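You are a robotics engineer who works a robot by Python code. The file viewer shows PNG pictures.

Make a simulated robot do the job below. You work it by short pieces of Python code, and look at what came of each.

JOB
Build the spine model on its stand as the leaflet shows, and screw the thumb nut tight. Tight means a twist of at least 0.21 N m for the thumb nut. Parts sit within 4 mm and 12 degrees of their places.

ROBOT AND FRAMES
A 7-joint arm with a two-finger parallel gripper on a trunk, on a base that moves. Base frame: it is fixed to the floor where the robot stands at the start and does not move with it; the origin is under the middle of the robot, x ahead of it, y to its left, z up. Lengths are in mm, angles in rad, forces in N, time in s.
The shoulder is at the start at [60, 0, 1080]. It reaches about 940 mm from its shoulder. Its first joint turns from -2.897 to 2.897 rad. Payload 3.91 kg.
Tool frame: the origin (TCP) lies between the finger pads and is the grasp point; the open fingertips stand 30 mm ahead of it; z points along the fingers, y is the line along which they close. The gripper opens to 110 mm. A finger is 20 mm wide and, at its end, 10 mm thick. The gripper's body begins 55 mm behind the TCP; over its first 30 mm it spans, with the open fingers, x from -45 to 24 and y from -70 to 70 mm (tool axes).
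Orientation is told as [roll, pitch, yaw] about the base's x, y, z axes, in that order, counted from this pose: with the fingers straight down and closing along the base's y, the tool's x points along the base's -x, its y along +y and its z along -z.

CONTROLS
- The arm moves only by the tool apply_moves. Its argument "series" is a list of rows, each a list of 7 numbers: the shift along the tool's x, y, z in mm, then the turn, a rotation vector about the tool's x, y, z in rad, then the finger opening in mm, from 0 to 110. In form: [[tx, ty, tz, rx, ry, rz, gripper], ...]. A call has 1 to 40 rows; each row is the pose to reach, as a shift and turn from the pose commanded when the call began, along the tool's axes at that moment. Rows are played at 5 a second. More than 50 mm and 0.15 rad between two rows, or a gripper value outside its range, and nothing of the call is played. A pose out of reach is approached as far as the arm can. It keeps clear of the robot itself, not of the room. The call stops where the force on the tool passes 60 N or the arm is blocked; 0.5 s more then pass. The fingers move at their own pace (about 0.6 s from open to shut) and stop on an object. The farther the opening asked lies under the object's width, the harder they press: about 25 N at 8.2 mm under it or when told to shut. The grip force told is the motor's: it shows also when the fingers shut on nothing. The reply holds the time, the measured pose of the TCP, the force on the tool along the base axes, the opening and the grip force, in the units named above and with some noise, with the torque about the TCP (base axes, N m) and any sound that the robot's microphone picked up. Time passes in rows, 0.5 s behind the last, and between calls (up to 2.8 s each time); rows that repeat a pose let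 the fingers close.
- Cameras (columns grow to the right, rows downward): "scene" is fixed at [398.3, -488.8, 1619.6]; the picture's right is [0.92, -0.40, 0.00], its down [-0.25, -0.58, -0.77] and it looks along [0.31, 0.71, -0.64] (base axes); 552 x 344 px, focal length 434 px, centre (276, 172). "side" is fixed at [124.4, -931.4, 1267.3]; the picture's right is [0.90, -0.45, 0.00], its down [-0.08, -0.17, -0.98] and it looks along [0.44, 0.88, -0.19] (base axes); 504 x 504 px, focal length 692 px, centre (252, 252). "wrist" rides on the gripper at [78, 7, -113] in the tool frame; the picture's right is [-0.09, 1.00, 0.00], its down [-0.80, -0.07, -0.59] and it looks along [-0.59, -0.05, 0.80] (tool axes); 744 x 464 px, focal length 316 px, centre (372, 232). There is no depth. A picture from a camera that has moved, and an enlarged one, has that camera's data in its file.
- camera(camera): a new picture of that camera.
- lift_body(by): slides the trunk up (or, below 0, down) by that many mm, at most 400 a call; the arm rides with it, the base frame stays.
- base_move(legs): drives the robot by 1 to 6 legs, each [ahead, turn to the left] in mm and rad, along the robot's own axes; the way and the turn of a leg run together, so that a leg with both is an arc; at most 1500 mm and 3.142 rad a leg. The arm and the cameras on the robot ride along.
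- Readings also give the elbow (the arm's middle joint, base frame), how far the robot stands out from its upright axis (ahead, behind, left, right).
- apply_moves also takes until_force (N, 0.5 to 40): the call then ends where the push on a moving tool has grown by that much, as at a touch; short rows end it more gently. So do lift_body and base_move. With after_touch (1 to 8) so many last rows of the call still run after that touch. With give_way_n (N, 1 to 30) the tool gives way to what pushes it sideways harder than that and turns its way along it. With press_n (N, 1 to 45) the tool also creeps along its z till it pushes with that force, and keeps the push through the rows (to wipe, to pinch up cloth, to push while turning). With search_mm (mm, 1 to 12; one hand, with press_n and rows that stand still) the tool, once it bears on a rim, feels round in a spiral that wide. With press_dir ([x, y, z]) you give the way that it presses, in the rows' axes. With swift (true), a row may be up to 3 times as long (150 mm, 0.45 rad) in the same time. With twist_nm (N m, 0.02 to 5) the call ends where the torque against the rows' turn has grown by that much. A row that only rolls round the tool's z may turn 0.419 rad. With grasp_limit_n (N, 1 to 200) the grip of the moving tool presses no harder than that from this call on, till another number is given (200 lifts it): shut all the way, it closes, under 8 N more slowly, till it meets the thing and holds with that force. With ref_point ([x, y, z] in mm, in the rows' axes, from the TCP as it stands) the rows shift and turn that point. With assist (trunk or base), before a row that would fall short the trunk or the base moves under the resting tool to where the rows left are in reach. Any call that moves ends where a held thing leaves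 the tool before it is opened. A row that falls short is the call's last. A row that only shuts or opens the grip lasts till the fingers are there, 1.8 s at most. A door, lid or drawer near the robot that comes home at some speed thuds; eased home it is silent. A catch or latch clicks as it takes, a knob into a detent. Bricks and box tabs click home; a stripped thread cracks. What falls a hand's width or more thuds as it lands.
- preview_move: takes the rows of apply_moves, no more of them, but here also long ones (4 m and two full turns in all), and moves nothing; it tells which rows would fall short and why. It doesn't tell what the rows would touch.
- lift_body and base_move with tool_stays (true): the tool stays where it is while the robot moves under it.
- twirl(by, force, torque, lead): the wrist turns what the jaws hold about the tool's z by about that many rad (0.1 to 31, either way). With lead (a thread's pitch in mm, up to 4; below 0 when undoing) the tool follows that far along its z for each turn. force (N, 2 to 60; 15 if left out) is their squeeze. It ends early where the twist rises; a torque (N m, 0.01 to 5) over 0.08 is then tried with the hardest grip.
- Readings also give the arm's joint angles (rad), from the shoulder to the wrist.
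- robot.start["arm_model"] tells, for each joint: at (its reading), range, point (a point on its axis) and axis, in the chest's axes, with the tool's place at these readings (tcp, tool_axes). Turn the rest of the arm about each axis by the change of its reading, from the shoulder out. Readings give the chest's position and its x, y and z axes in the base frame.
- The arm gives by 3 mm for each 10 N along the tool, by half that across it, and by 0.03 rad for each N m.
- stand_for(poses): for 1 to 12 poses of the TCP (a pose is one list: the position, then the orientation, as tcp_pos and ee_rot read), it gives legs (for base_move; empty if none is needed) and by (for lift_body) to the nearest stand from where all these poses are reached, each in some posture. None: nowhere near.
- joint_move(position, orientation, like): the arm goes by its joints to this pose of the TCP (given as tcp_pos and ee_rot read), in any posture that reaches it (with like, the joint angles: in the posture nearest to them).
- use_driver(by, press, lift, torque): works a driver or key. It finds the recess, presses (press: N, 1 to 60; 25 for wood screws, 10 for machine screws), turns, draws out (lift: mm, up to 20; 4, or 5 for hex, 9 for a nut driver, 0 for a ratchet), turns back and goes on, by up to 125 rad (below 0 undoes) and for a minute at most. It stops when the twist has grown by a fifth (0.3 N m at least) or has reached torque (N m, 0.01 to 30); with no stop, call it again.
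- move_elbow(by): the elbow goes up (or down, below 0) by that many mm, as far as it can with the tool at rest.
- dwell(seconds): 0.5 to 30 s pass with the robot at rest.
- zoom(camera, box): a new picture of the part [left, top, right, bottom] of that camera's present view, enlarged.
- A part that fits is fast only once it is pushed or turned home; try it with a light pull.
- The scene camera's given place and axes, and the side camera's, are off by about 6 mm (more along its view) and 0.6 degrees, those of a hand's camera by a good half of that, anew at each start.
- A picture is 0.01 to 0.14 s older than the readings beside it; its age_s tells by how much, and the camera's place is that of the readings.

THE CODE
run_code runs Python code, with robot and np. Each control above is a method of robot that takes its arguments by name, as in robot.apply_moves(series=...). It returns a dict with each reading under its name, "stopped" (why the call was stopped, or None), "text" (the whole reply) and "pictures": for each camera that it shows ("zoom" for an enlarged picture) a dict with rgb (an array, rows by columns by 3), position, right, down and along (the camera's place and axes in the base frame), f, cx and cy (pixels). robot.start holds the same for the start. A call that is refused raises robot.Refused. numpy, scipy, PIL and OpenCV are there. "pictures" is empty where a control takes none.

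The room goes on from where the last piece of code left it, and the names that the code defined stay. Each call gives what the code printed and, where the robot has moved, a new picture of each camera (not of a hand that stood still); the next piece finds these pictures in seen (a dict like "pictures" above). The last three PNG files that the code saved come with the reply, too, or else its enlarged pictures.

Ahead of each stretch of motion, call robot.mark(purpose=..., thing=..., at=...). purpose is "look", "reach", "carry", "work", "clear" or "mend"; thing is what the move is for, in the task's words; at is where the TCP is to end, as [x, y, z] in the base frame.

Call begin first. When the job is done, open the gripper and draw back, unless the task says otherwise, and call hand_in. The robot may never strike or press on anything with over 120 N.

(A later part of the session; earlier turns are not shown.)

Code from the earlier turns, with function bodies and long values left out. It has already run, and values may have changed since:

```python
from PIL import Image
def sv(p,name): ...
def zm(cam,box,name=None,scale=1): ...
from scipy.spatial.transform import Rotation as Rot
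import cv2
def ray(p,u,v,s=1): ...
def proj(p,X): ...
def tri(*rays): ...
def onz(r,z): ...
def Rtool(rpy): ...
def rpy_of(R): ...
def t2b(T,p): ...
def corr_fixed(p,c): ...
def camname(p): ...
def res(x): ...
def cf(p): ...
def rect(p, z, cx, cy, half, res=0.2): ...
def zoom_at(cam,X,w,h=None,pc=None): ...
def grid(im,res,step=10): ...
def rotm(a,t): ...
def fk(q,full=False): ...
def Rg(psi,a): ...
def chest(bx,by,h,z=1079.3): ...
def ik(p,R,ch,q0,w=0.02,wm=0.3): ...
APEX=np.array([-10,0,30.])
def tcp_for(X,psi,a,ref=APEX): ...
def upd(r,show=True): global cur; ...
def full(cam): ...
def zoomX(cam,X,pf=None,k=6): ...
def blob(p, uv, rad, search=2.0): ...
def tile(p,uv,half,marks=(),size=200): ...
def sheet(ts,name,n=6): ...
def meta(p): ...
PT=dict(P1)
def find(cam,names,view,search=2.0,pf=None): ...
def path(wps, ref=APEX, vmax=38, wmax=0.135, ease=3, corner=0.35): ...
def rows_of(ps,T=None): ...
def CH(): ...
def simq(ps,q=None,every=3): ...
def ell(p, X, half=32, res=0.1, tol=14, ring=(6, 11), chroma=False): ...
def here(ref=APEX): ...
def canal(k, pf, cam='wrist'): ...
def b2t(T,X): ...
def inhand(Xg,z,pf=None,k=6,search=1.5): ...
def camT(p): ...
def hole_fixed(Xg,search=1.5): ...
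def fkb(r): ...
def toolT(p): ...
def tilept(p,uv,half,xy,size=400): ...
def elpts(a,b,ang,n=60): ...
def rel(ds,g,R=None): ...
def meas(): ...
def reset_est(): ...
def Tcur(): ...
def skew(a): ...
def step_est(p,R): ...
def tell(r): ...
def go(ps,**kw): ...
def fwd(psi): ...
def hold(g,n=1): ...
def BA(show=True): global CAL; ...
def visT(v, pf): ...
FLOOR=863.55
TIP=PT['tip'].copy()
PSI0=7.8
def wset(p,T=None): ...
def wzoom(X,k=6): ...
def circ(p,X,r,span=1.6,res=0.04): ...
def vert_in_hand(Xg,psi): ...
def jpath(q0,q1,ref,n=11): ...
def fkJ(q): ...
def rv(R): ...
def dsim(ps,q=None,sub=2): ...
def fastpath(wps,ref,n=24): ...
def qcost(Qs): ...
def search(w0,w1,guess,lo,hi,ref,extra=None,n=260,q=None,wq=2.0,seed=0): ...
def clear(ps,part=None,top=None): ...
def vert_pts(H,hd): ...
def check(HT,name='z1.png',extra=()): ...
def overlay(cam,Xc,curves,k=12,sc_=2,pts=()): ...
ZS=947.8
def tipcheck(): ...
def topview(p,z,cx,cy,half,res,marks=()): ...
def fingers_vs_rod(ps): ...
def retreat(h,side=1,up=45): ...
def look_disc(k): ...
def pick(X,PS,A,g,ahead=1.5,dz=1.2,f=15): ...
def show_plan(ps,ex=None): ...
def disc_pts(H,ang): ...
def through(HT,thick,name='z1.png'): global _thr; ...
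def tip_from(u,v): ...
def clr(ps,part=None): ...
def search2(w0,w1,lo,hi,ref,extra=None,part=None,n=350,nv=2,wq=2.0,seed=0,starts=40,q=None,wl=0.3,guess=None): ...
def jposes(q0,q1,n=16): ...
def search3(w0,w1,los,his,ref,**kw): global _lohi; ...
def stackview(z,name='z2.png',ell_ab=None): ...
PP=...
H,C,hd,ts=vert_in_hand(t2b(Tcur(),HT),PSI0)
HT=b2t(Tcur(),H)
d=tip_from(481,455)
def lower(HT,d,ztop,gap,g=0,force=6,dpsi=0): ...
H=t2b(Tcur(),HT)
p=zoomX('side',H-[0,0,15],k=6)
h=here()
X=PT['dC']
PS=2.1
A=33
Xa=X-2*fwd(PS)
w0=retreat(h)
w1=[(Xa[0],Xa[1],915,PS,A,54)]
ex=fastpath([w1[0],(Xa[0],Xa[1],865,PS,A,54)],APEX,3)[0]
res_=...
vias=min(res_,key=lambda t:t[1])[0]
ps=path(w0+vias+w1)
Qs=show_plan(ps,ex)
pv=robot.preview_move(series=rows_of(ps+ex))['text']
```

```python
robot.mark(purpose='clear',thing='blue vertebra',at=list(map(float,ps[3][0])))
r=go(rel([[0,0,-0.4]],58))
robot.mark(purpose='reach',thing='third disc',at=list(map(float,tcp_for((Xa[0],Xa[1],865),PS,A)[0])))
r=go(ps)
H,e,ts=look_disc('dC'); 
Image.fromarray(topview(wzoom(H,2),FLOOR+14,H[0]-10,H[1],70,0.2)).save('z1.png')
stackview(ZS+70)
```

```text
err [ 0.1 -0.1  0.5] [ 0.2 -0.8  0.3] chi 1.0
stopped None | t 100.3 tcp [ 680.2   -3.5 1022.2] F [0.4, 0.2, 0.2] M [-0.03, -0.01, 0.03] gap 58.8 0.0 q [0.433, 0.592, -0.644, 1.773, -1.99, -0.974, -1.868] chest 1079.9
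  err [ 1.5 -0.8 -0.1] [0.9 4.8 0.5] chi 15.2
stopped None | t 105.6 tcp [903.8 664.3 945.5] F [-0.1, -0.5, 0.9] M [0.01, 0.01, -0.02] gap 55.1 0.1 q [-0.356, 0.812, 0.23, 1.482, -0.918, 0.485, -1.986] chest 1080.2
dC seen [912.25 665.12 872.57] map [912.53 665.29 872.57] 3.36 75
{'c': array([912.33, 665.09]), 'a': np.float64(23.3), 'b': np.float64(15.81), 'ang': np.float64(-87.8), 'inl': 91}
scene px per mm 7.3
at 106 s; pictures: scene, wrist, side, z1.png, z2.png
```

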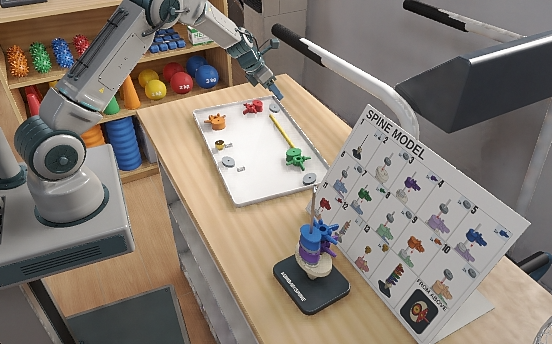

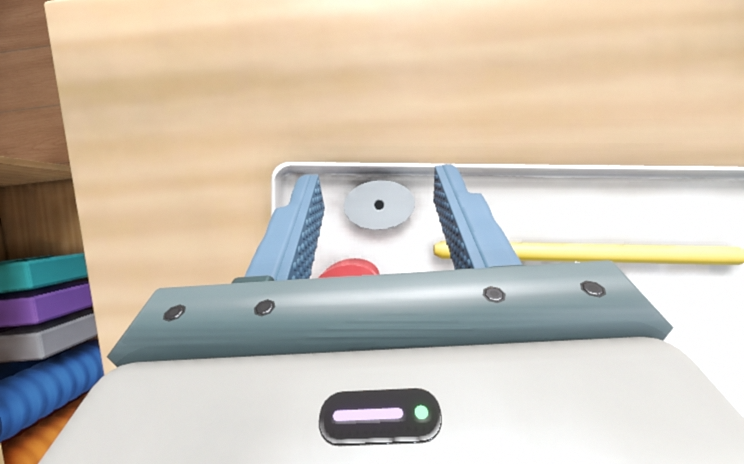

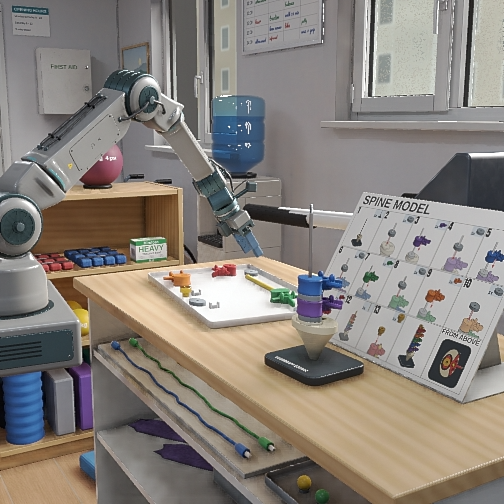

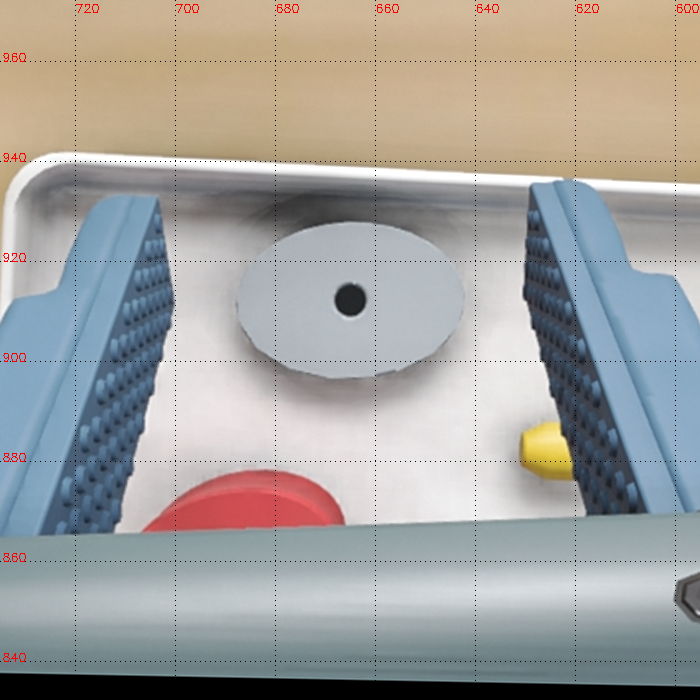

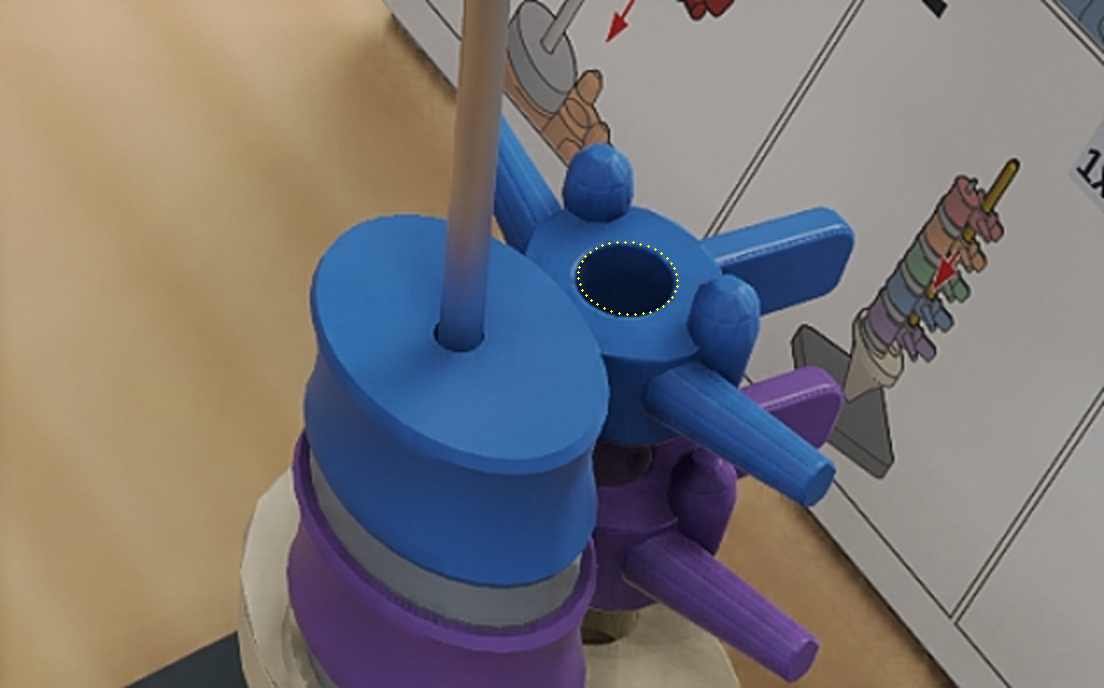

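```python
ok=pick(H,2.2,33,54,ahead=2,dz=1.6)
if ok:
    H,r1,n1,i1=circ(wzoom(H),H,3.4,span=2); HT=b2t(Tcur(),H); print(H,HT,r1,n1)
    im=rect(cf(wzoom(H,3.5)),H[2],H[0],H[1],32,0.1).copy()
    for q in elpts(23.2,16,92.2,80): cv2.circle(im,(int(320-q[1]/.1),int(320-q[0]/.1)),1,(255,0,0),-1)
    Image.fromarray(im).save('z1.png')
    DP=np.vstack([disc_pts(H,92.2),b2t(Tcur(),H-[0,0,9])])
    h=here(HT); h[5]=0; PP=PSI0; e=TIP+[0,0,9+5]
    w0=[h,(h[0],h[1],950,h[3],A,0)]; w1=[(e[0],e[1]+50,e[2]+20,PP,A,0),(*e,PP,A,0)]
    ex=fastpath([(*e,PP,A,0),(e[0],e[1],ZS+79,PP,A,0)],HT,6)[0]
    res_=[search3(w0,w1,[(760,380,980,-30,22),(690,130,1080,-30,22)],[(900,580,1100,20,50),(800,320,1190,20,50)],HT,extra=ex,part=DP,seed=s,n=250,starts=50) for s in range(3)]
    vias=min(res_,key=lambda t:t[1])[0]
    ps=path(w0+vias+w1,ref=HT); Qs=show_plan(ps,ex); clear(ps,DP); print(Qs.round(2)[::2])
    pv=robot.preview_move(series=rows_of(ps+ex))['text']; print(pv)
```

```text
err [-0.7  0.7 -0. ] [ 1.1  3.  -1.3] chi 8.7
stopped None | t 108.0 tcp [901.9 665.1 895.7] F [0.2, -0.8, -0.8] M [0.01, 0.03, -0.01] gap 55.1 0.0 q [-0.415, 0.883, 0.141, 1.496, -0.988, 0.393, -1.871] chest 1080.2
  err [-1.  -0.   1.5] [-0.2  1.7 -0.2] chi 11.0
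stopped None | t 108.8 tcp [901.4 665.1 896.4] F [0.2, -0.2, 0.6] M [-0.01, -0.02, -0.02] gap 45.8 14.6 q [-0.415, 0.881, 0.143, 1.496, -0.988, 0.394, -1.873] chest 1080.2
    ['mean force: [-0.02, 0.43, 0.31]']
[912.45432275 665.26768747 872.57272903] [-3.67368478  0.27216546 25.96595045] 3.4668703245332213 69
via [ 854.  503.  981.    9.   40.  800.  266. 1106.    7.   50.] cost 7.43 end q [ 0.67  0.35 -0.32  1.57 -2.42 -1.08 -1.42] least margin [2.19 1.23 2.25 0.42 0.42 0.93 1.01]
via [ 900.  423. 1006.   20.   50.  729.  130. 1157.    7.   42.] cost 7.56 end q [ 0.68  0.35 -0.3   1.57 -2.43 -1.08 -1.42] least margin [2.18 1.23 2.27 0.52 0.41 0.93 0.95]
via [ 875.  380.  997.   18.   47.  800.  254. 1097.    9.   42.] cost 7.59 end q [ 0.69  0.35 -0.29  1.57 -2.43 -1.07 -1.41] least margin [2.17 1.23 2.27 0.52 0.41 0.93 0.92]
24 rows, end [ 0.68  0.35 -0.3   1.57 -2.43 -1.08 -1.42] margin [2.18 1.2  2.26 0.42 0.42 0.93 1.01] then [ 0.73  0.47 -0.24  1.76 -2.26 -0.84 -1.67]
rod [615. 612. 589. 555. 518. 482. 446. 411. 376. 342. 309. 277. 245. 214. 184. 154. 124.  98.  82.  58.  26.  17.  12.   5.]
leaflet min 98.0 lowest [ 876.  888.  914.  937.  951.  961.  972.  984.  996. 1010. 1024. 1040. 1055. 1069. 1083. 1096. 1109. 1121. 1132. 1140. 1146. 1150. 1146. 1142.]
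[[-0.4   0.86  0.16  1.5  -0.98  0.41 -1.89]
 [-0.34  0.74  0.21  1.58 -0.95  0.43 -1.97]
 [-0.27  0.58  0.15  1.79 -1.02  0.27 -1.97]
 [-0.23  0.45  0.04  1.96 -1.12  0.09 -1.95]
 [-0.12  0.35 -0.    2.07 -1.19 -0.04 -1.99]
 [ 0.17  0.25  0.15  2.13 -1.43 -0.12 -1.88]
 [ 0.29  0.18  0.08  2.14 -1.82 -0.26 -1.59]
 [ 0.36  0.13 -0.03  2.1  -2.04 -0.43 -1.46]
 [ 0.44  0.13 -0.12  2.01 -2.2  -0.6  -1.4 ]
 [ 0.51  0.16 -0.21  1.88 -2.35 -0.79 -1.35]
 [ 0.6   0.23 -0.27  1.71 -2.43 -0.98 -1.36]
 [ 0.67  0.33 -0.3   1.59 -2.44 -1.07 -1.4 ]]
every row is in reach
at 109 s; pictures: scene, wrist, side, z1.png
```

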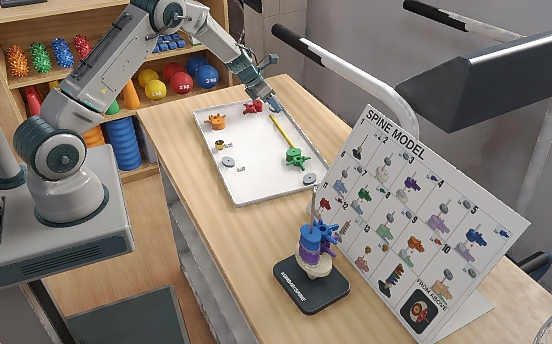

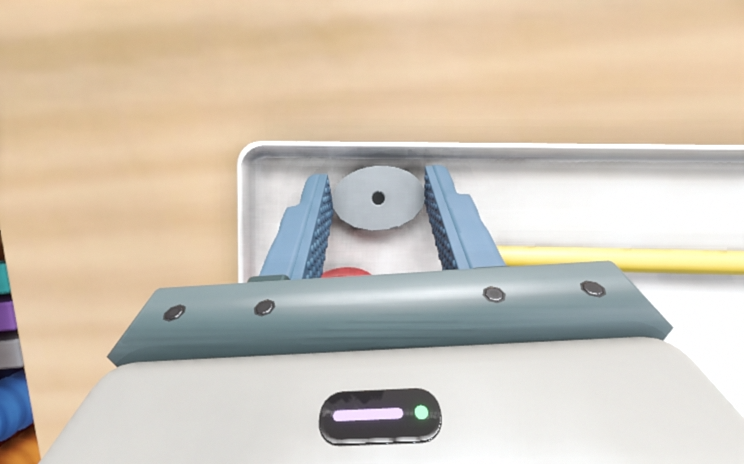

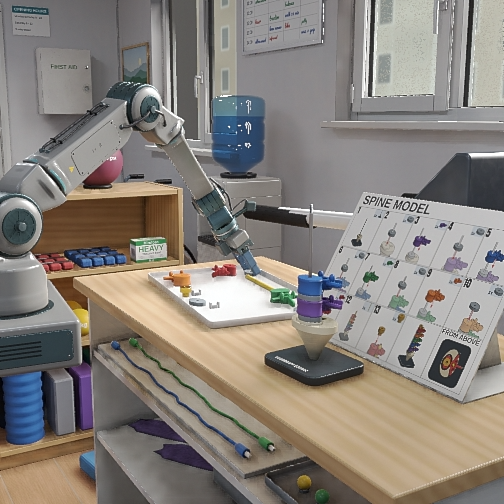

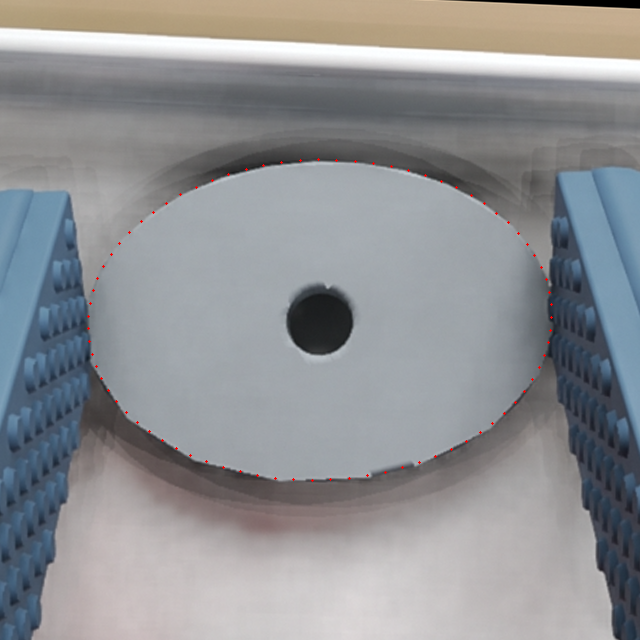

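```python
robot.mark(purpose='carry',thing='third disc',at=list(map(float,tcp_for((TIP[0],TIP[1],ZS+79),PP,A,HT)[0])))
r=go(ps)
H,r1,n1,i1=circ(wzoom(t2b(Tcur(),HT)),t2b(Tcur(),HT),3.4,span=1.0); print('hole moved in hand',(b2t(Tcur(),H)-HT).round(2))
through(HT,9); check(HT,'z2.png')
```

```text
err [-0.4  1.   0.3] [-0.4  2.3 -5.4] chi 18.8
stopped None | t 114.1 tcp [ 677.9   -2.3 1174.9] F [0.0, 0.3, 0.2] M [0.0, -0.01, -0.01] gap 45.8 14.5 q [0.63, 0.353, -0.368, 1.571, -2.407, -1.084, -1.424] chest 1080.0
hole moved in hand [ 0.02 -0.05  0.01]
hole [ 688.92   -1.1  1151.13] to tip by the map [  0.44  -0.84 -14.28] aim pixel [260. 271.]
hole by estimate [ 688.92   -1.1  1151.13] to tip [  0.44  -0.84 -14.28]
at 114 s; pictures: scene, wrist, side, z1.png, z2.png
```

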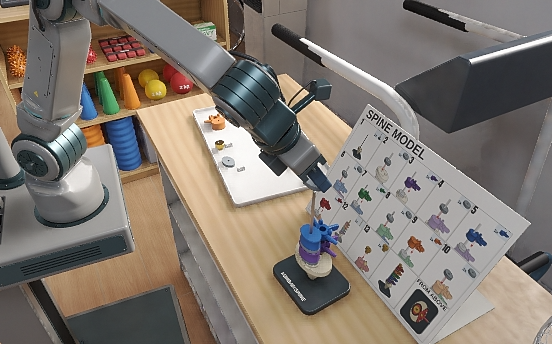

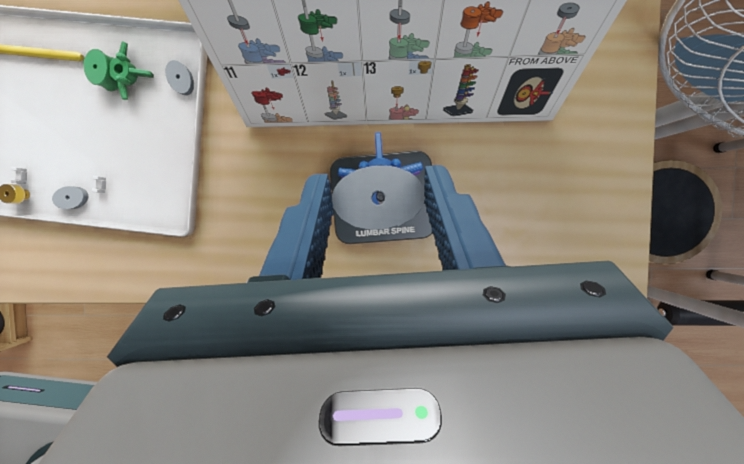

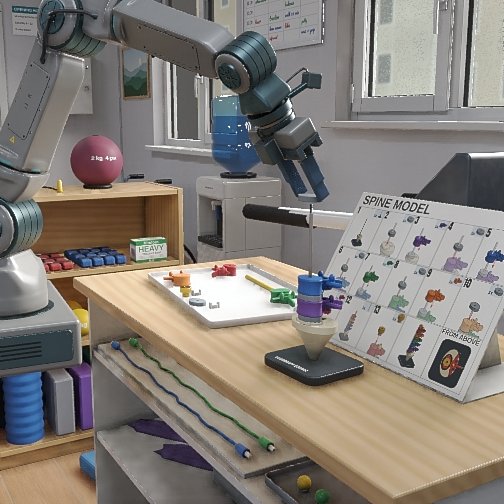

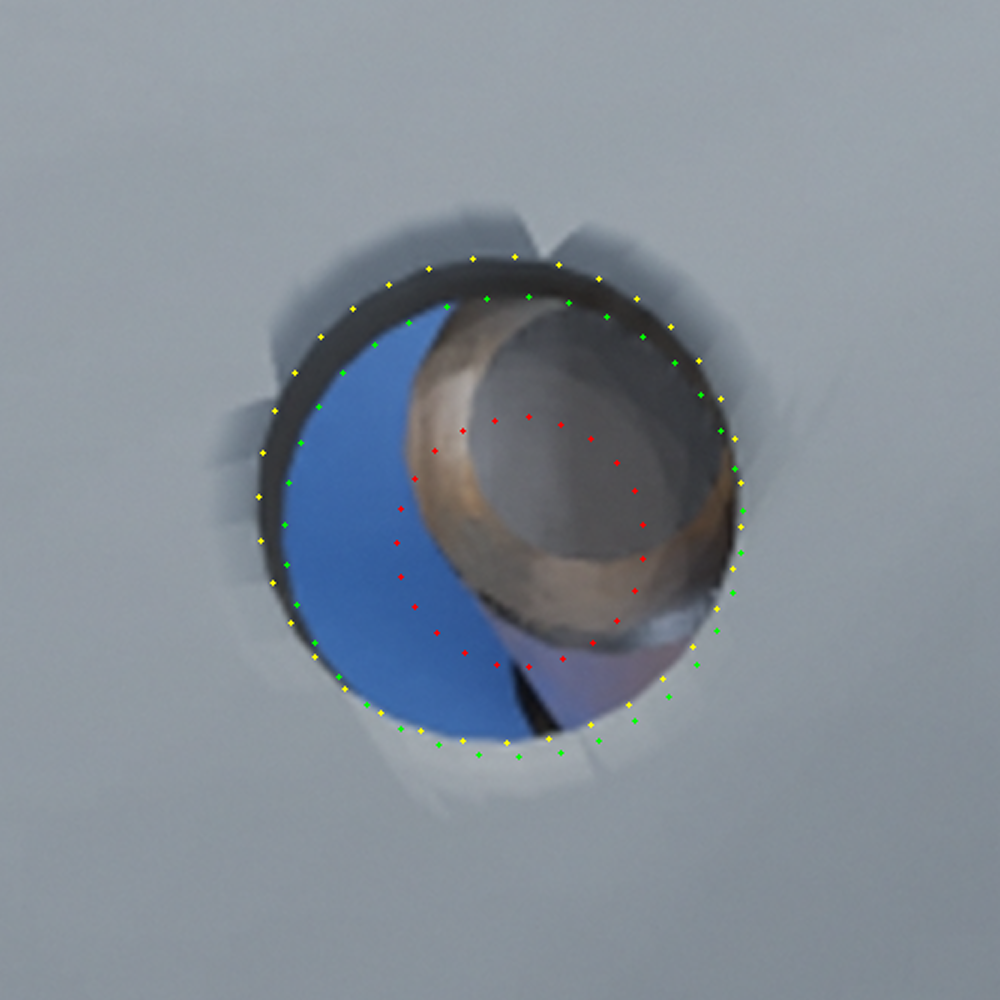

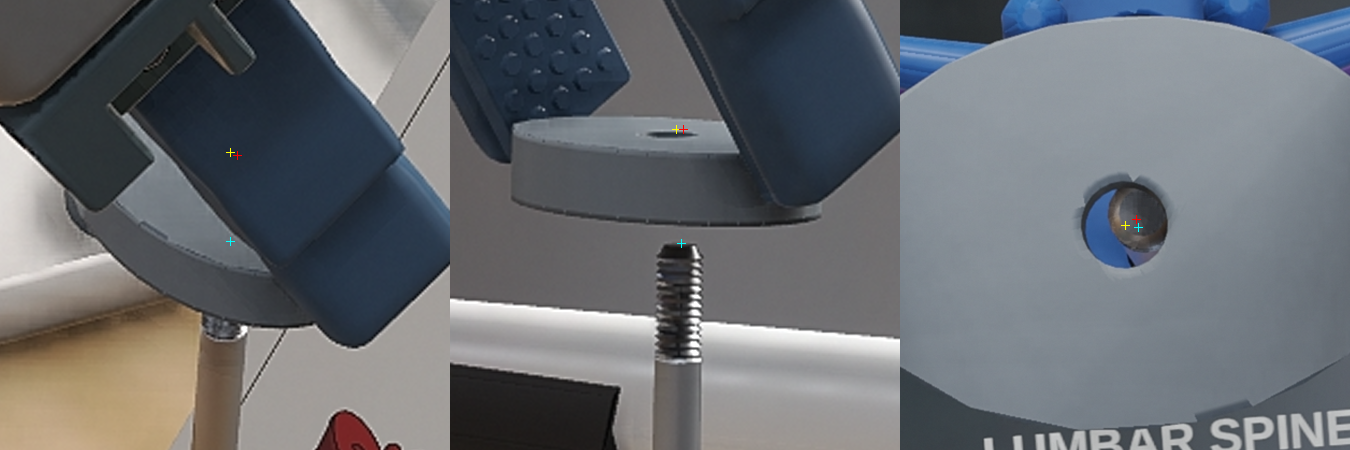

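```python
d=tip_from(598,432)
r=lower(HT,d,ZS+79+0.4,4.5)
H=t2b(Tcur(),HT)
p=zoomX('side',H-[0,0,15],k=6); sv(p,'z1.png')
h=here(); h[5]=55; h[2]+=0.4
X=PT['green']; PS=-88.9; A=33; Xa=X-1.0*fwd(PS)
w0=retreat(h); w1=[(Xa[0],Xa[1],925,PS,A,57)]; ex=fastpath([w1[0],(Xa[0],Xa[1],865,PS,A,57)],APEX,3)[0]
res_=[search3(w0,w1,[(640,100,1000,-60,20),(720,220,960,-90,20)],[(760,190,1100,10,60),(840,350,1080,-10,60)],APEX,extra=ex,seed=s,n=250,starts=50) for s in range(3)]
vias=min(res_,key=lambda t:t[1])[0]
ps=path(w0+vias+w1); Qs=show_plan(ps,ex); clear(ps); print(Qs.round(2)[::2])
pv=robot.preview_move(series=rows_of(ps+ex))['text']; print(pv)
```

```text
shift [ 1.75 -1.07]
  err [-0.  -0.9 -0. ] [-1.   0.9 -2. ] chi 4.6
stopped None | t 120.3 tcp [ 679.7   -3.9 1050.4] F [0.0, 0.9, 2.0] M [-0.01, -0.03, 0.02] gap 45.8 14.0 q [0.675, 0.48, -0.305, 1.752, -2.234, -0.86, -1.682] chest 1080.0
hole top now [ 690.63   -2.75 1026.6 ] wanted z 1027.2
via [ 657.  178. 1001.   -2.   31.  840.  281. 1009.  -85.   56.] cost 10.55 end q [-0.22  0.8   0.03  1.46 -0.66  1.11 -1.01] least margin [2.15 1.26 2.22 0.24 0.56 0.85 1.29]
via [ 692.  185. 1032.  -10.   39.  783.  287.  960.  -50.   38.] cost 9.3 end q [-0.18  0.8   0.1   1.46 -0.71  1.14 -0.98] least margin [2.15 1.26 2.21 0.25 0.56 0.87 1.29]
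via [ 686.  157. 1054.  -50.   50.  832.  307.  960.  -61.   23.] cost 9.98 end q [-0.27  0.8  -0.04  1.46 -0.61  1.09 -1.04] least margin [2.15 1.26 2.21 0.24 0.57 0.91 1.29]
20 rows, end [-0.2   0.8   0.06  1.46 -0.68  1.12 -0.99] margin [2.15 1.26 2.22 0.26 0.57 0.88 1.29] then [-0.21  0.89  0.04  1.47 -0.71  1.04 -0.92]
rod [ 15.  16.  30.  41.  40.  55.  79. 106. 133. 163. 190. 213. 236. 260. 285. 311. 337. 362. 381. 393.]
leaflet min 90.0 lowest [1027. 1033. 1048. 1057. 1054. 1049. 1040. 1030. 1018. 1006.  992.  981.  971.  961.  952.  944.  936.  931.  927.  925.]
[[ 0.69  0.46 -0.31  1.76 -2.24 -0.88 -1.69]
 [ 0.72  0.34 -0.35  1.85 -2.29 -0.93 -1.71]
 [ 0.61  0.2  -0.31  2.07 -2.23 -0.73 -1.63]
 [ 0.49  0.12 -0.23  2.23 -2.09 -0.46 -1.52]
 [ 0.34  0.13 -0.11  2.31 -1.89 -0.12 -1.37]
 [ 0.06  0.24 -0.13  2.27 -1.59  0.19 -1.26]
 [-0.05  0.37 -0.05  2.13 -1.26  0.46 -1.23]
 [-0.12  0.52  0.01  1.93 -1.02  0.7  -1.16]
 [-0.17  0.66  0.05  1.69 -0.83  0.93 -1.08]
 [-0.2   0.77  0.06  1.5  -0.71  1.09 -1.01]]
every row is in reach
at 120 s; pictures: scene, wrist, side, z1.png
```

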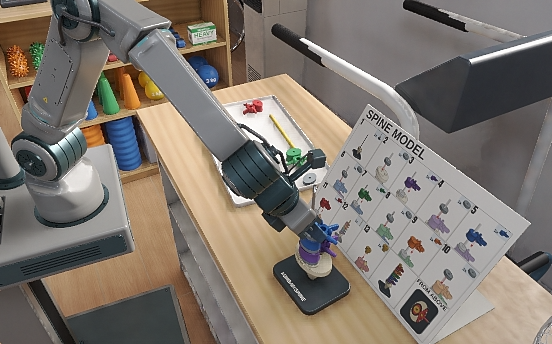

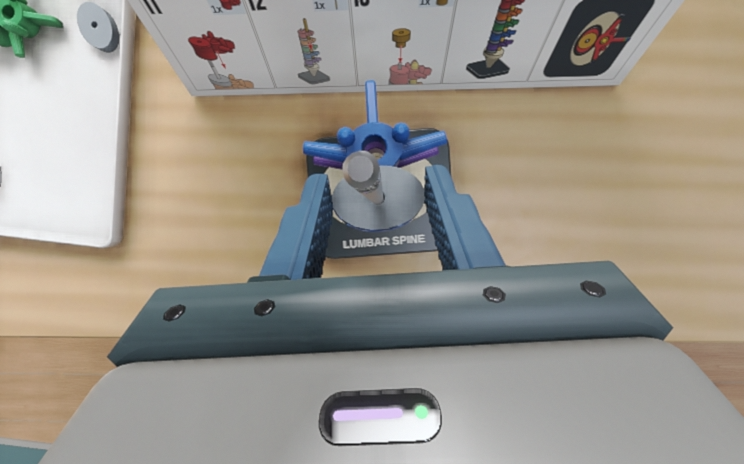

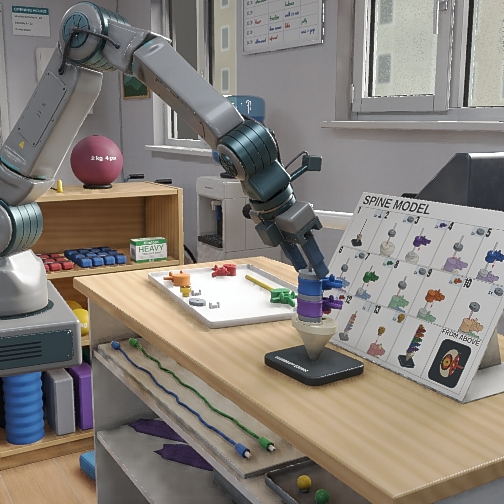

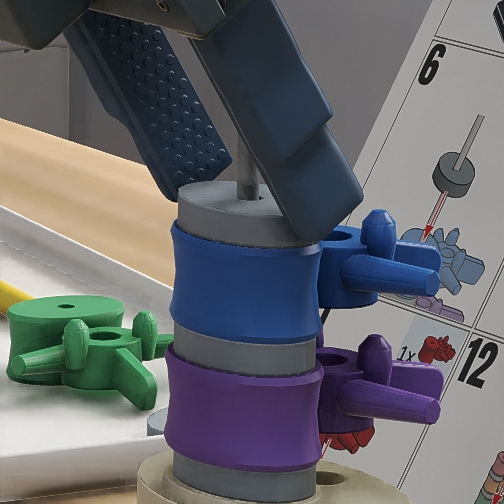

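```python
robot.mark(purpose='clear',thing='third disc',at=list(map(float,ps[3][0])))
r=go(rel([[0,0,0.4]],55))
robot.mark(purpose='reach',thing='green vertebra',at=list(map(float,tcp_for((Xa[0],Xa[1],865),PS,A)[0])))
r=go(ps)
H,C,hd,ts=vert_in_hand(PT['green'],PS); e,im=ell(wzoom(H,3.5),H,tol=10); print(e,PT['green'])
He,ee,_=look_disc('dE')
Image.fromarray(topview(wzoom(He,2),FLOOR+14,He[0],He[1],60,0.2)).save('z1.png')
stackview(ZS+79,ell_ab=(23.2,16))
```

```text
err [ 0.3  0.5 -1.4] [ 1.6 -0.3 -1.3] chi 8.5
stopped None | t 120.9 tcp [ 679.8   -3.7 1050.1] F [-0.3, -0.2, 0.5] M [-0.02, -0.02, -0.01] gap 54.7 0.1 q [0.677, 0.482, -0.304, 1.754, -2.231, -0.859, -1.686] chest 1079.9
  err [-0.3  1.3 -0.2] [-0.4 -0.4 -1.6] chi 2.2
stopped None | t 125.4 tcp [850.8 404.2 955.5] F [0.1, -0.1, 0.0] M [-0.01, 0.0, -0.01] gap 56.9 0.1 q [-0.075, 0.81, 0.26, 1.461, -0.82, 1.192, -0.909] chest 1080.8
hole [851.16 393.99 889.63] 3.35 91 canal [851.39 365.94 884.63] 6.76 67 dist 28.05 heading -89.54 less hand -0.56
{'c': array([851.46, 394.05]), 'a': np.float64(23.14), 'b': np.float64(16.0), 'ang': np.float64(0.8), 'inl': 117} [851.24640199 394.20265763 889.63166178]
dE seen [849.13 291.59 872.55] map [849.69 292.16 872.55] 3.35 71
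{'c': array([849.23, 291.47]), 'a': np.float64(23.52), 'b': np.float64(15.91), 'ang': np.float64(29.4), 'inl': 91}
scene px per mm 7.4
at 125 s; pictures: scene, wrist, side, z1.png, z2.png
```

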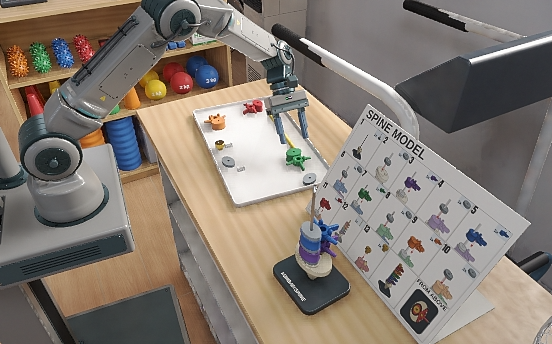

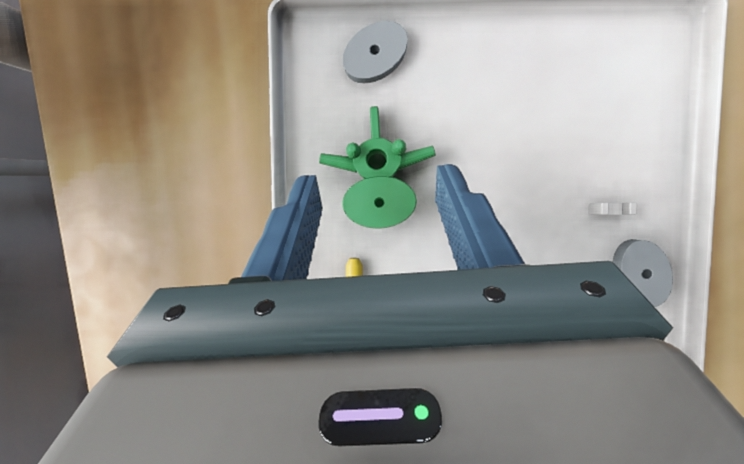

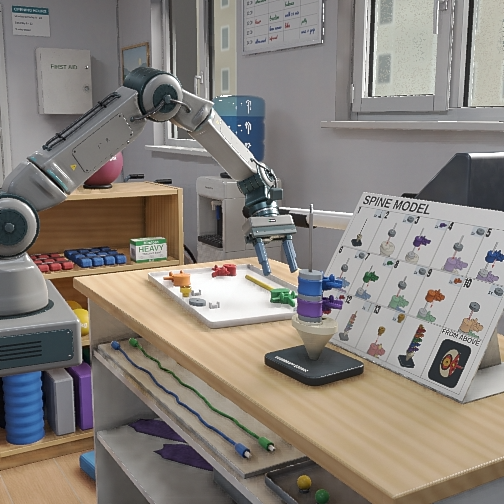

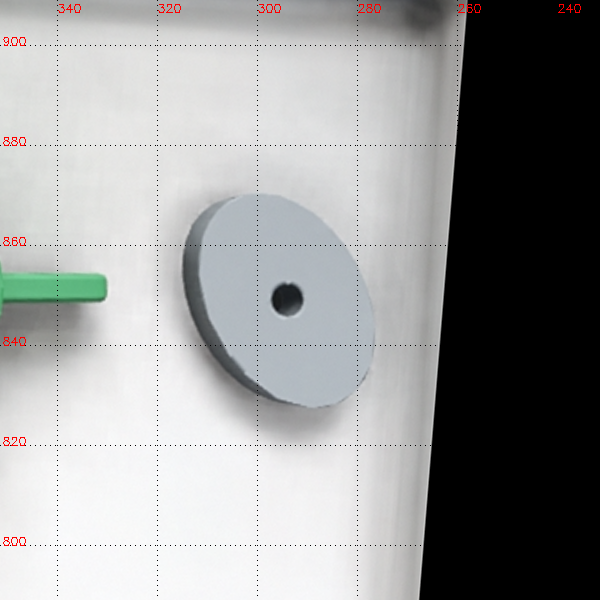

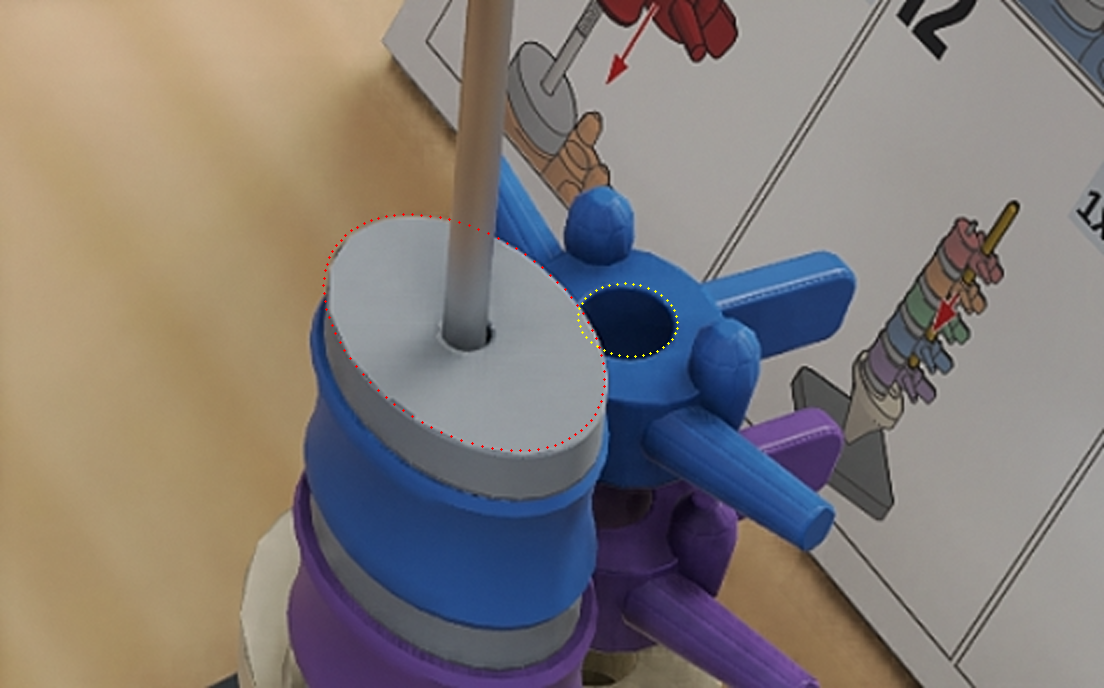

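```python
ok=pick(H,-89.4,33,57,ahead=1.0,dz=1.6)
if ok:
    H,C,hd,ts=vert_in_hand(H,PS); sheet(ts,'z1.png',2)
    HT=b2t(Tcur(),H); CT=b2t(Tcur(),C); DPSI=hd-here()[3]; VP=vert_pts(H,hd)
    h=here(HT); h[5]=0; PP=PSI0-DPSI; e=TIP+[0.8,0,26+5]
    w0=[h,(h[0],h[1],965,h[3],A,0)]; w1=[(e[0],e[1]+50,e[2]+20,PP,A,0),(*e,PP,A,0)]
    ex=fastpath([(*e,PP,A,0),(e[0],e[1],ZS+105,PP,A,0)],HT,6)[0]
    res_=[search3(w0,w1,[(740,230,1000,-90,22),(670,90,1100,-60,22)],[(840,360,1120,-20,50),(770,210,1200,10,50)],HT,extra=ex,part=VP,seed=s,n=250,starts=50) for s in range(3)]
    vias=min(res_,key=lambda t:t[1])[0]
    ps=path(w0+vias+w1,ref=HT); Qs=show_plan(ps,ex); clear(ps,VP); print(Qs.round(2)[::2])
    pv=robot.preview_move(series=rows_of(ps+ex))['text']; print(pv)
```

```text
err [-0.4 -1.1  1.3] [ 0.5 -1.2  0.7] chi 7.5
stopped None | t 128.2 tcp [850.8 402.3 896.5] F [-0.3, 0.6, -0.2] M [0.02, -0.02, -0.01] gap 56.9 0.0 q [-0.091, 0.904, 0.229, 1.466, -0.853, 1.11, -0.84] chest 1080.8
  err [-0.  -0.3  0.9] [-1.4 -0.   0.7] chi 3.8
stopped None | t 129.0 tcp [850.8 402.2 896.9] F [0.0, 0.2, 0.7] M [-0.02, -0.02, 0.04] gap 45.2 13.3 q [-0.091, 0.904, 0.229, 1.466, -0.853, 1.112, -0.841] chest 1080.8
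    ['mean force: [-0.38, 0.03, 0.38]']
hole [850.75 394.68 889.63] 3.36 91 canal [851.04 366.68 884.63] 6.75 70 dist 28.0 heading -89.42 less hand -0.06
via [ 740.  263. 1059.  -63.   50.  761.  201. 1151.    1.   50.] cost 9.84 end q [ 0.61  0.37 -0.39  1.55 -2.39 -1.09 -1.43] least margin [2.25 1.2  2.18 0.31 0.44 0.85 1.57]
via [ 763.  299. 1040.  -20.   40.  767.  210. 1117.   10.   50.] cost 9.37 end q [ 0.74  0.36 -0.21  1.55 -2.46 -1.06 -1.39] least margin [2.12 1.2  2.29 0.34 0.38 0.85 1.33]
via [ 765.  292. 1061.  -20.   47.  752.  192. 1117.   10.   40.] cost 9.89 end q [ 0.58  0.38 -0.43  1.55 -2.37 -1.1  -1.44] least margin [2.28 1.2  2.13 0.33 0.46 0.85 1.55]
23 rows, end [ 0.75  0.36 -0.21  1.55 -2.46 -1.06 -1.38] margin [2.12 1.17 2.29 0.34 0.38 0.86 1.36] then [ 0.79  0.46 -0.15  1.73 -2.33 -0.83 -1.61]
rod [366. 365. 357. 349. 334. 321. 309. 296. 284. 273. 253. 234. 215. 187. 152. 118.  89.  72.  56.  28.  16.  10.   5.]
leaflet min 68.0 lowest [ 876.  888.  914.  936.  951.  963.  973.  982.  991. 1001. 1012. 1023. 1035. 1050. 1068. 1086. 1104. 1120. 1133. 1143. 1149. 1146. 1142.]
[[-0.09  0.89  0.23  1.46 -0.85  1.13 -0.86]
 [-0.06  0.75  0.26  1.57 -0.88  1.1  -0.96]
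 [ 0.    0.59  0.27  1.78 -1.    0.94 -1.1 ]
 [ 0.07  0.45  0.28  1.96 -1.14  0.74 -1.22]
 [ 0.17  0.33  0.26  2.11 -1.29  0.51 -1.34]
 [ 0.28  0.22  0.22  2.2  -1.46  0.24 -1.48]
 [ 0.4   0.15  0.15  2.23 -1.63 -0.07 -1.62]
 [ 0.51  0.14  0.04  2.13 -1.95 -0.41 -1.57]
 [ 0.59  0.16 -0.06  1.97 -2.19 -0.68 -1.49]
 [ 0.65  0.2  -0.14  1.8  -2.39 -0.88 -1.38]
 [ 0.71  0.29 -0.2   1.62 -2.48 -1.03 -1.35]
 [ 0.75  0.36 -0.21  1.55 -2.46 -1.06 -1.38]]
every row is in reach
at 129 s; pictures: scene, wrist, side, z1.png
```

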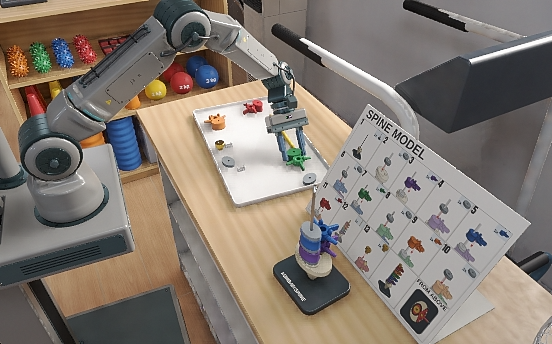

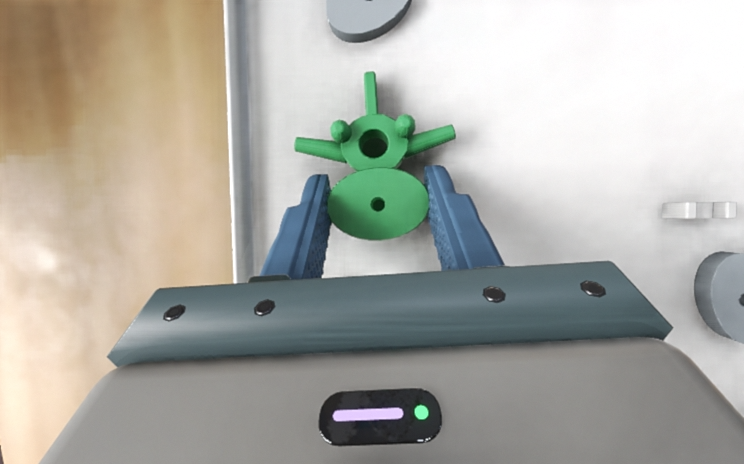

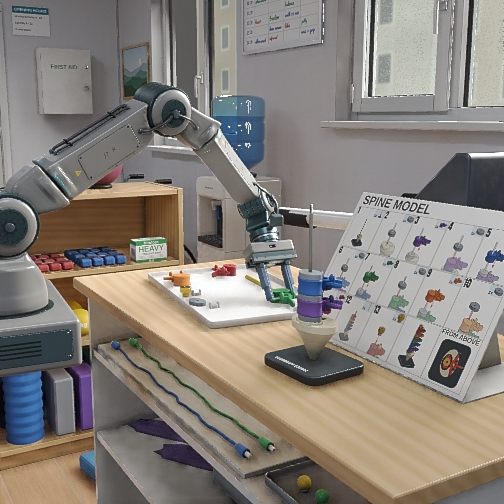

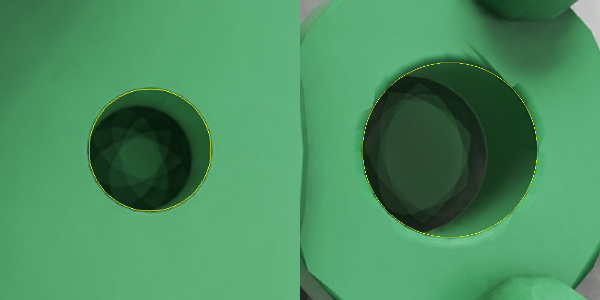

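```python
robot.mark(purpose='carry',thing='green vertebra',at=list(map(float,tcp_for((TIP[0],TIP[1],ZS+105),PP,A,HT)[0])))
r=go(ps)
H,C,hd,ts=vert_in_hand(t2b(Tcur(),HT),PSI0); HT=b2t(Tcur(),H); CT=b2t(Tcur(),C)
through(HT,26); check(HT,'z2.png',extra=[C])
```

```text
err [ 0.4  0.1 -1.5] [0.4 3.5 1.1] chi 3.5
stopped None | t 134.2 tcp [ 683.    -2.7 1173.9] F [0.4, 0.8, -0.4] M [0.01, 0.01, 0.02] gap 45.2 13.7 q [0.951, 0.351, 0.061, 1.553, -2.576, -1.016, -1.312] chest 1080.4
hole [ 690.7    -1.84 1166.61] 3.35 89 canal [ 718.49    1.98 1161.61] 6.78 60 dist 28.04 heading 7.82 less hand -0.1
hole [ 690.7    -1.84 1166.61] to tip by the map [ -1.34  -0.1  -29.76] aim pixel [274. 275.]
hole by estimate [ 690.7    -1.84 1166.61] to tip [ -1.34  -0.1  -29.76]
at 134 s; pictures: scene, wrist, side, z1.png, z2.png
```

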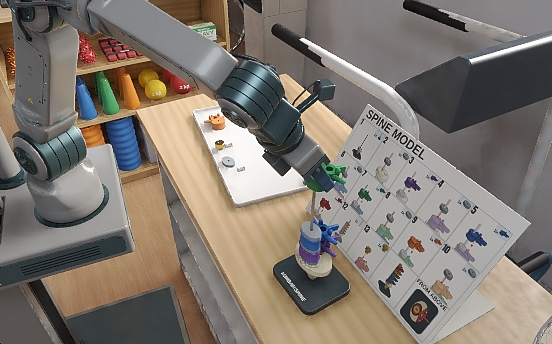

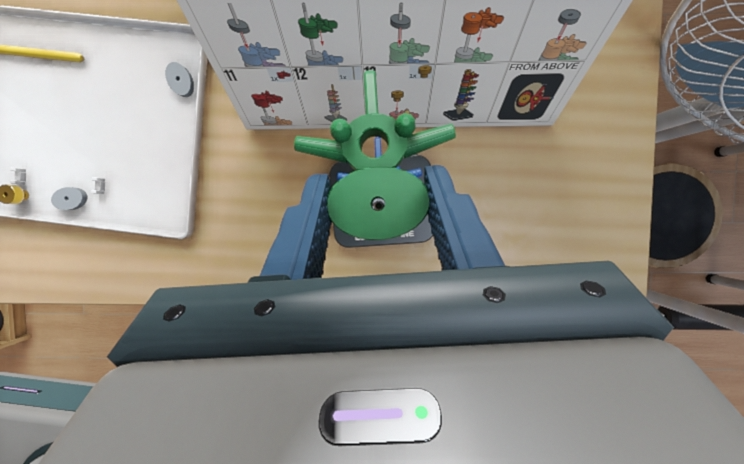

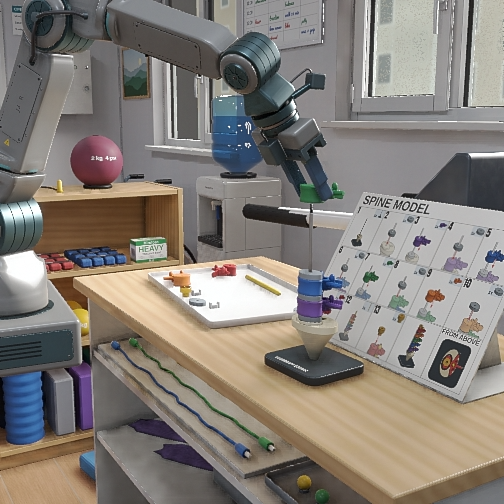

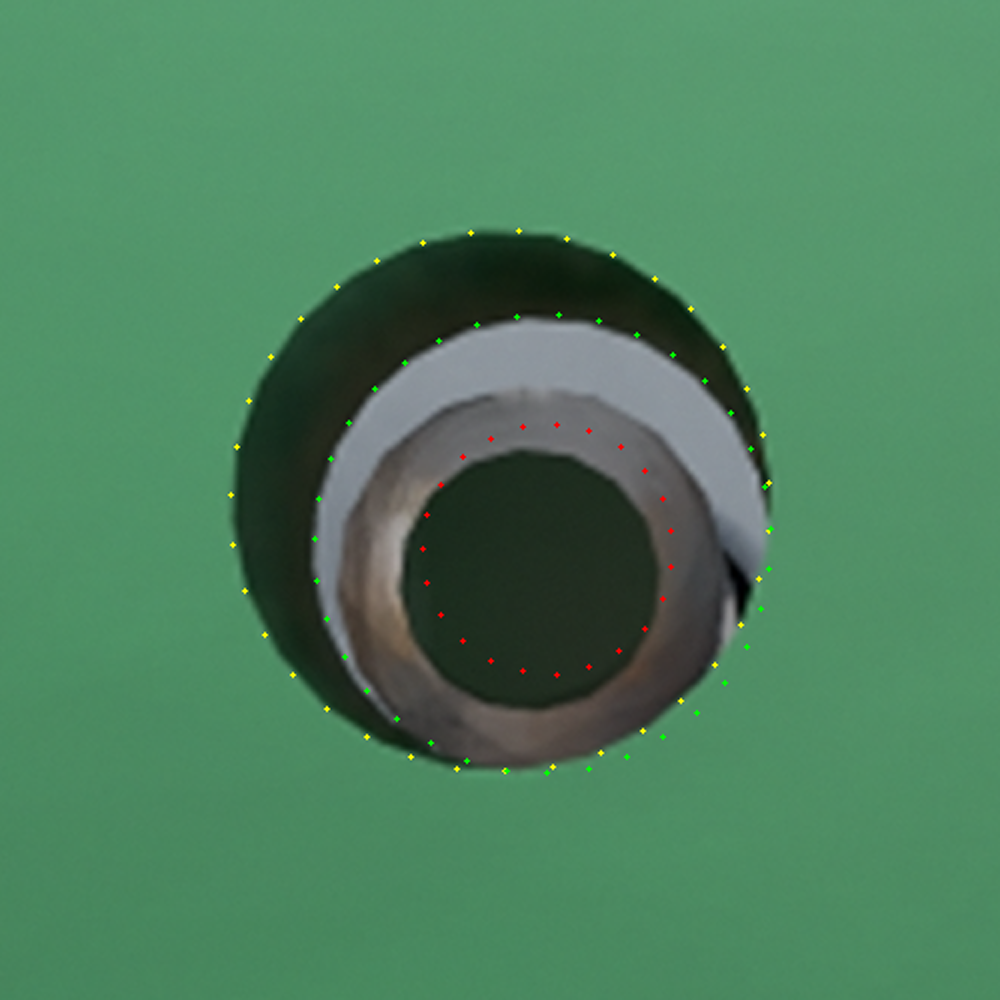

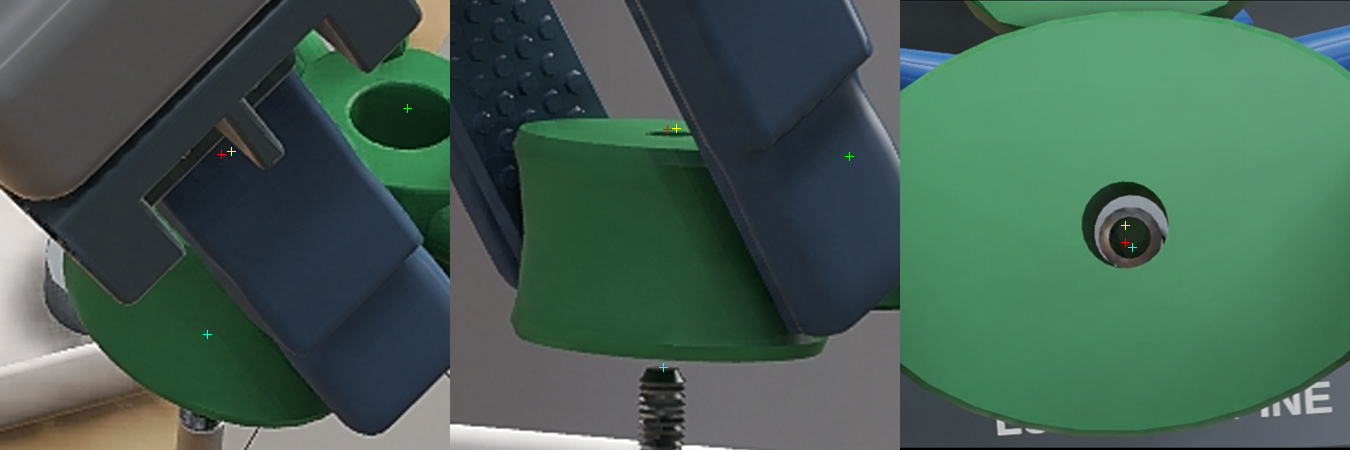

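```python
d=tip_from(527,580)
r=lower(HT,d,ZS+105+0.4,3.2)
H=t2b(Tcur(),HT)
p=zoomX('side',H-[0,0,15],k=6); sv(p,'z1.png'); stackview(ZS+105)
h=here(); h[5]=56
X=PT['dD']; PS=15.5; A=24; Xa=X-3*fwd(PS)
w0=retreat(h); w1=[(Xa[0],Xa[1],915,PS,A,54)]; ex=fastpath([w1[0],(Xa[0],Xa[1],865,PS,A,54)],APEX,3)[0]
res_=[search3(w0,w1,[(640,110,1000,-20,15),(660,280,950,-20,15)],[(760,230,1100,50,50),(760,400,1060,50,50)],APEX,extra=ex,seed=s,n=250,starts=50,wq=.7) for s in range(3)]
vias=min(res_,key=lambda t:t[1])[0]
ps=path(w0+vias+w1); Qs=show_plan(ps,ex); clear(ps); print(Qs.round(2)[::2])
pv=robot.preview_move(series=rows_of(ps+ex))['text']; print(pv)
```

```text
shift [-0.49  0.29]
  err [-0.2 -0.4 -0.3] [-0.  -1.8  0.5] chi 2.3
stopped None | t 140.1 tcp [ 682.4   -2.7 1059.6] F [0.5, -0.1, 1.1] M [0.01, -0.02, -0.02] gap 45.2 13.5 q [1.002, 0.461, 0.127, 1.733, -2.482, -0.766, -1.504] chest 1080.5
hole top now [ 690.11   -1.81 1052.4 ] wanted z 1053.2
scene px per mm 7.5
via [ 640.  230. 1061.    8.   33.  707.  355.  984.   14.   33.] cost 18.12 end q [ 0.    0.28  0.16  2.43 -2.29 -0.03 -1.01] least margin [1.78 1.47 2.06 0.13 0.38 1.15 1.43]
via [ 640.  112. 1009.  -20.   32.  688.  332.  953.   17.   28.] cost 18.15 end q [ 0.01  0.28  0.16  2.43 -2.34 -0.03 -0.96] least margin [1.78 1.61 2.15 0.13 0.38 1.15 1.44]
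via [ 640.  133. 1053.  -16.   36.  693.  313.  961.   17.   29.] cost 18.19 end q [ 0.01  0.28  0.16  2.43 -2.33 -0.03 -0.97] least margin [1.78 1.54 2.14 0.13 0.38 1.15 1.44]
18 rows, end [ 0.    0.28  0.16  2.43 -2.3  -0.03 -1.  ] margin [1.78 1.47 2.06 0.13 0.38 1.15 1.43] then [ 0.3   0.48  0.49  2.44 -2.39  0.2  -0.98]
rod [ 17.  14.  27.  43.  47.  69.  98. 124. 151. 179. 209. 237. 263. 289. 317. 343. 364. 377.]
leaflet min 162.0 lowest [1035. 1042. 1057. 1067. 1069. 1068. 1065. 1058. 1049. 1039. 1027. 1010.  991.  971.  950.  932.  921.  915.]
[[ 1.02  0.44  0.12  1.74 -2.48 -0.78 -1.51]
 [ 1.09  0.32  0.11  1.83 -2.48 -0.85 -1.57]
 [ 1.05  0.17  0.14  2.03 -2.43 -0.78 -1.55]
 [ 0.98  0.06  0.2   2.19 -2.39 -0.68 -1.5 ]
 [ 0.89  0.01  0.29  2.31 -2.33 -0.55 -1.43]
 [ 0.79  0.02  0.39  2.37 -2.25 -0.4  -1.38]
 [ 0.68  0.12  0.49  2.4  -2.18 -0.22 -1.36]
 [ 0.42  0.22  0.43  2.42 -2.27 -0.07 -1.16]
 [ 0.07  0.27  0.2   2.43 -2.3  -0.03 -1.02]]
every row is in reach
at 140 s; pictures: scene, wrist, side, z1.png, z2.png
```

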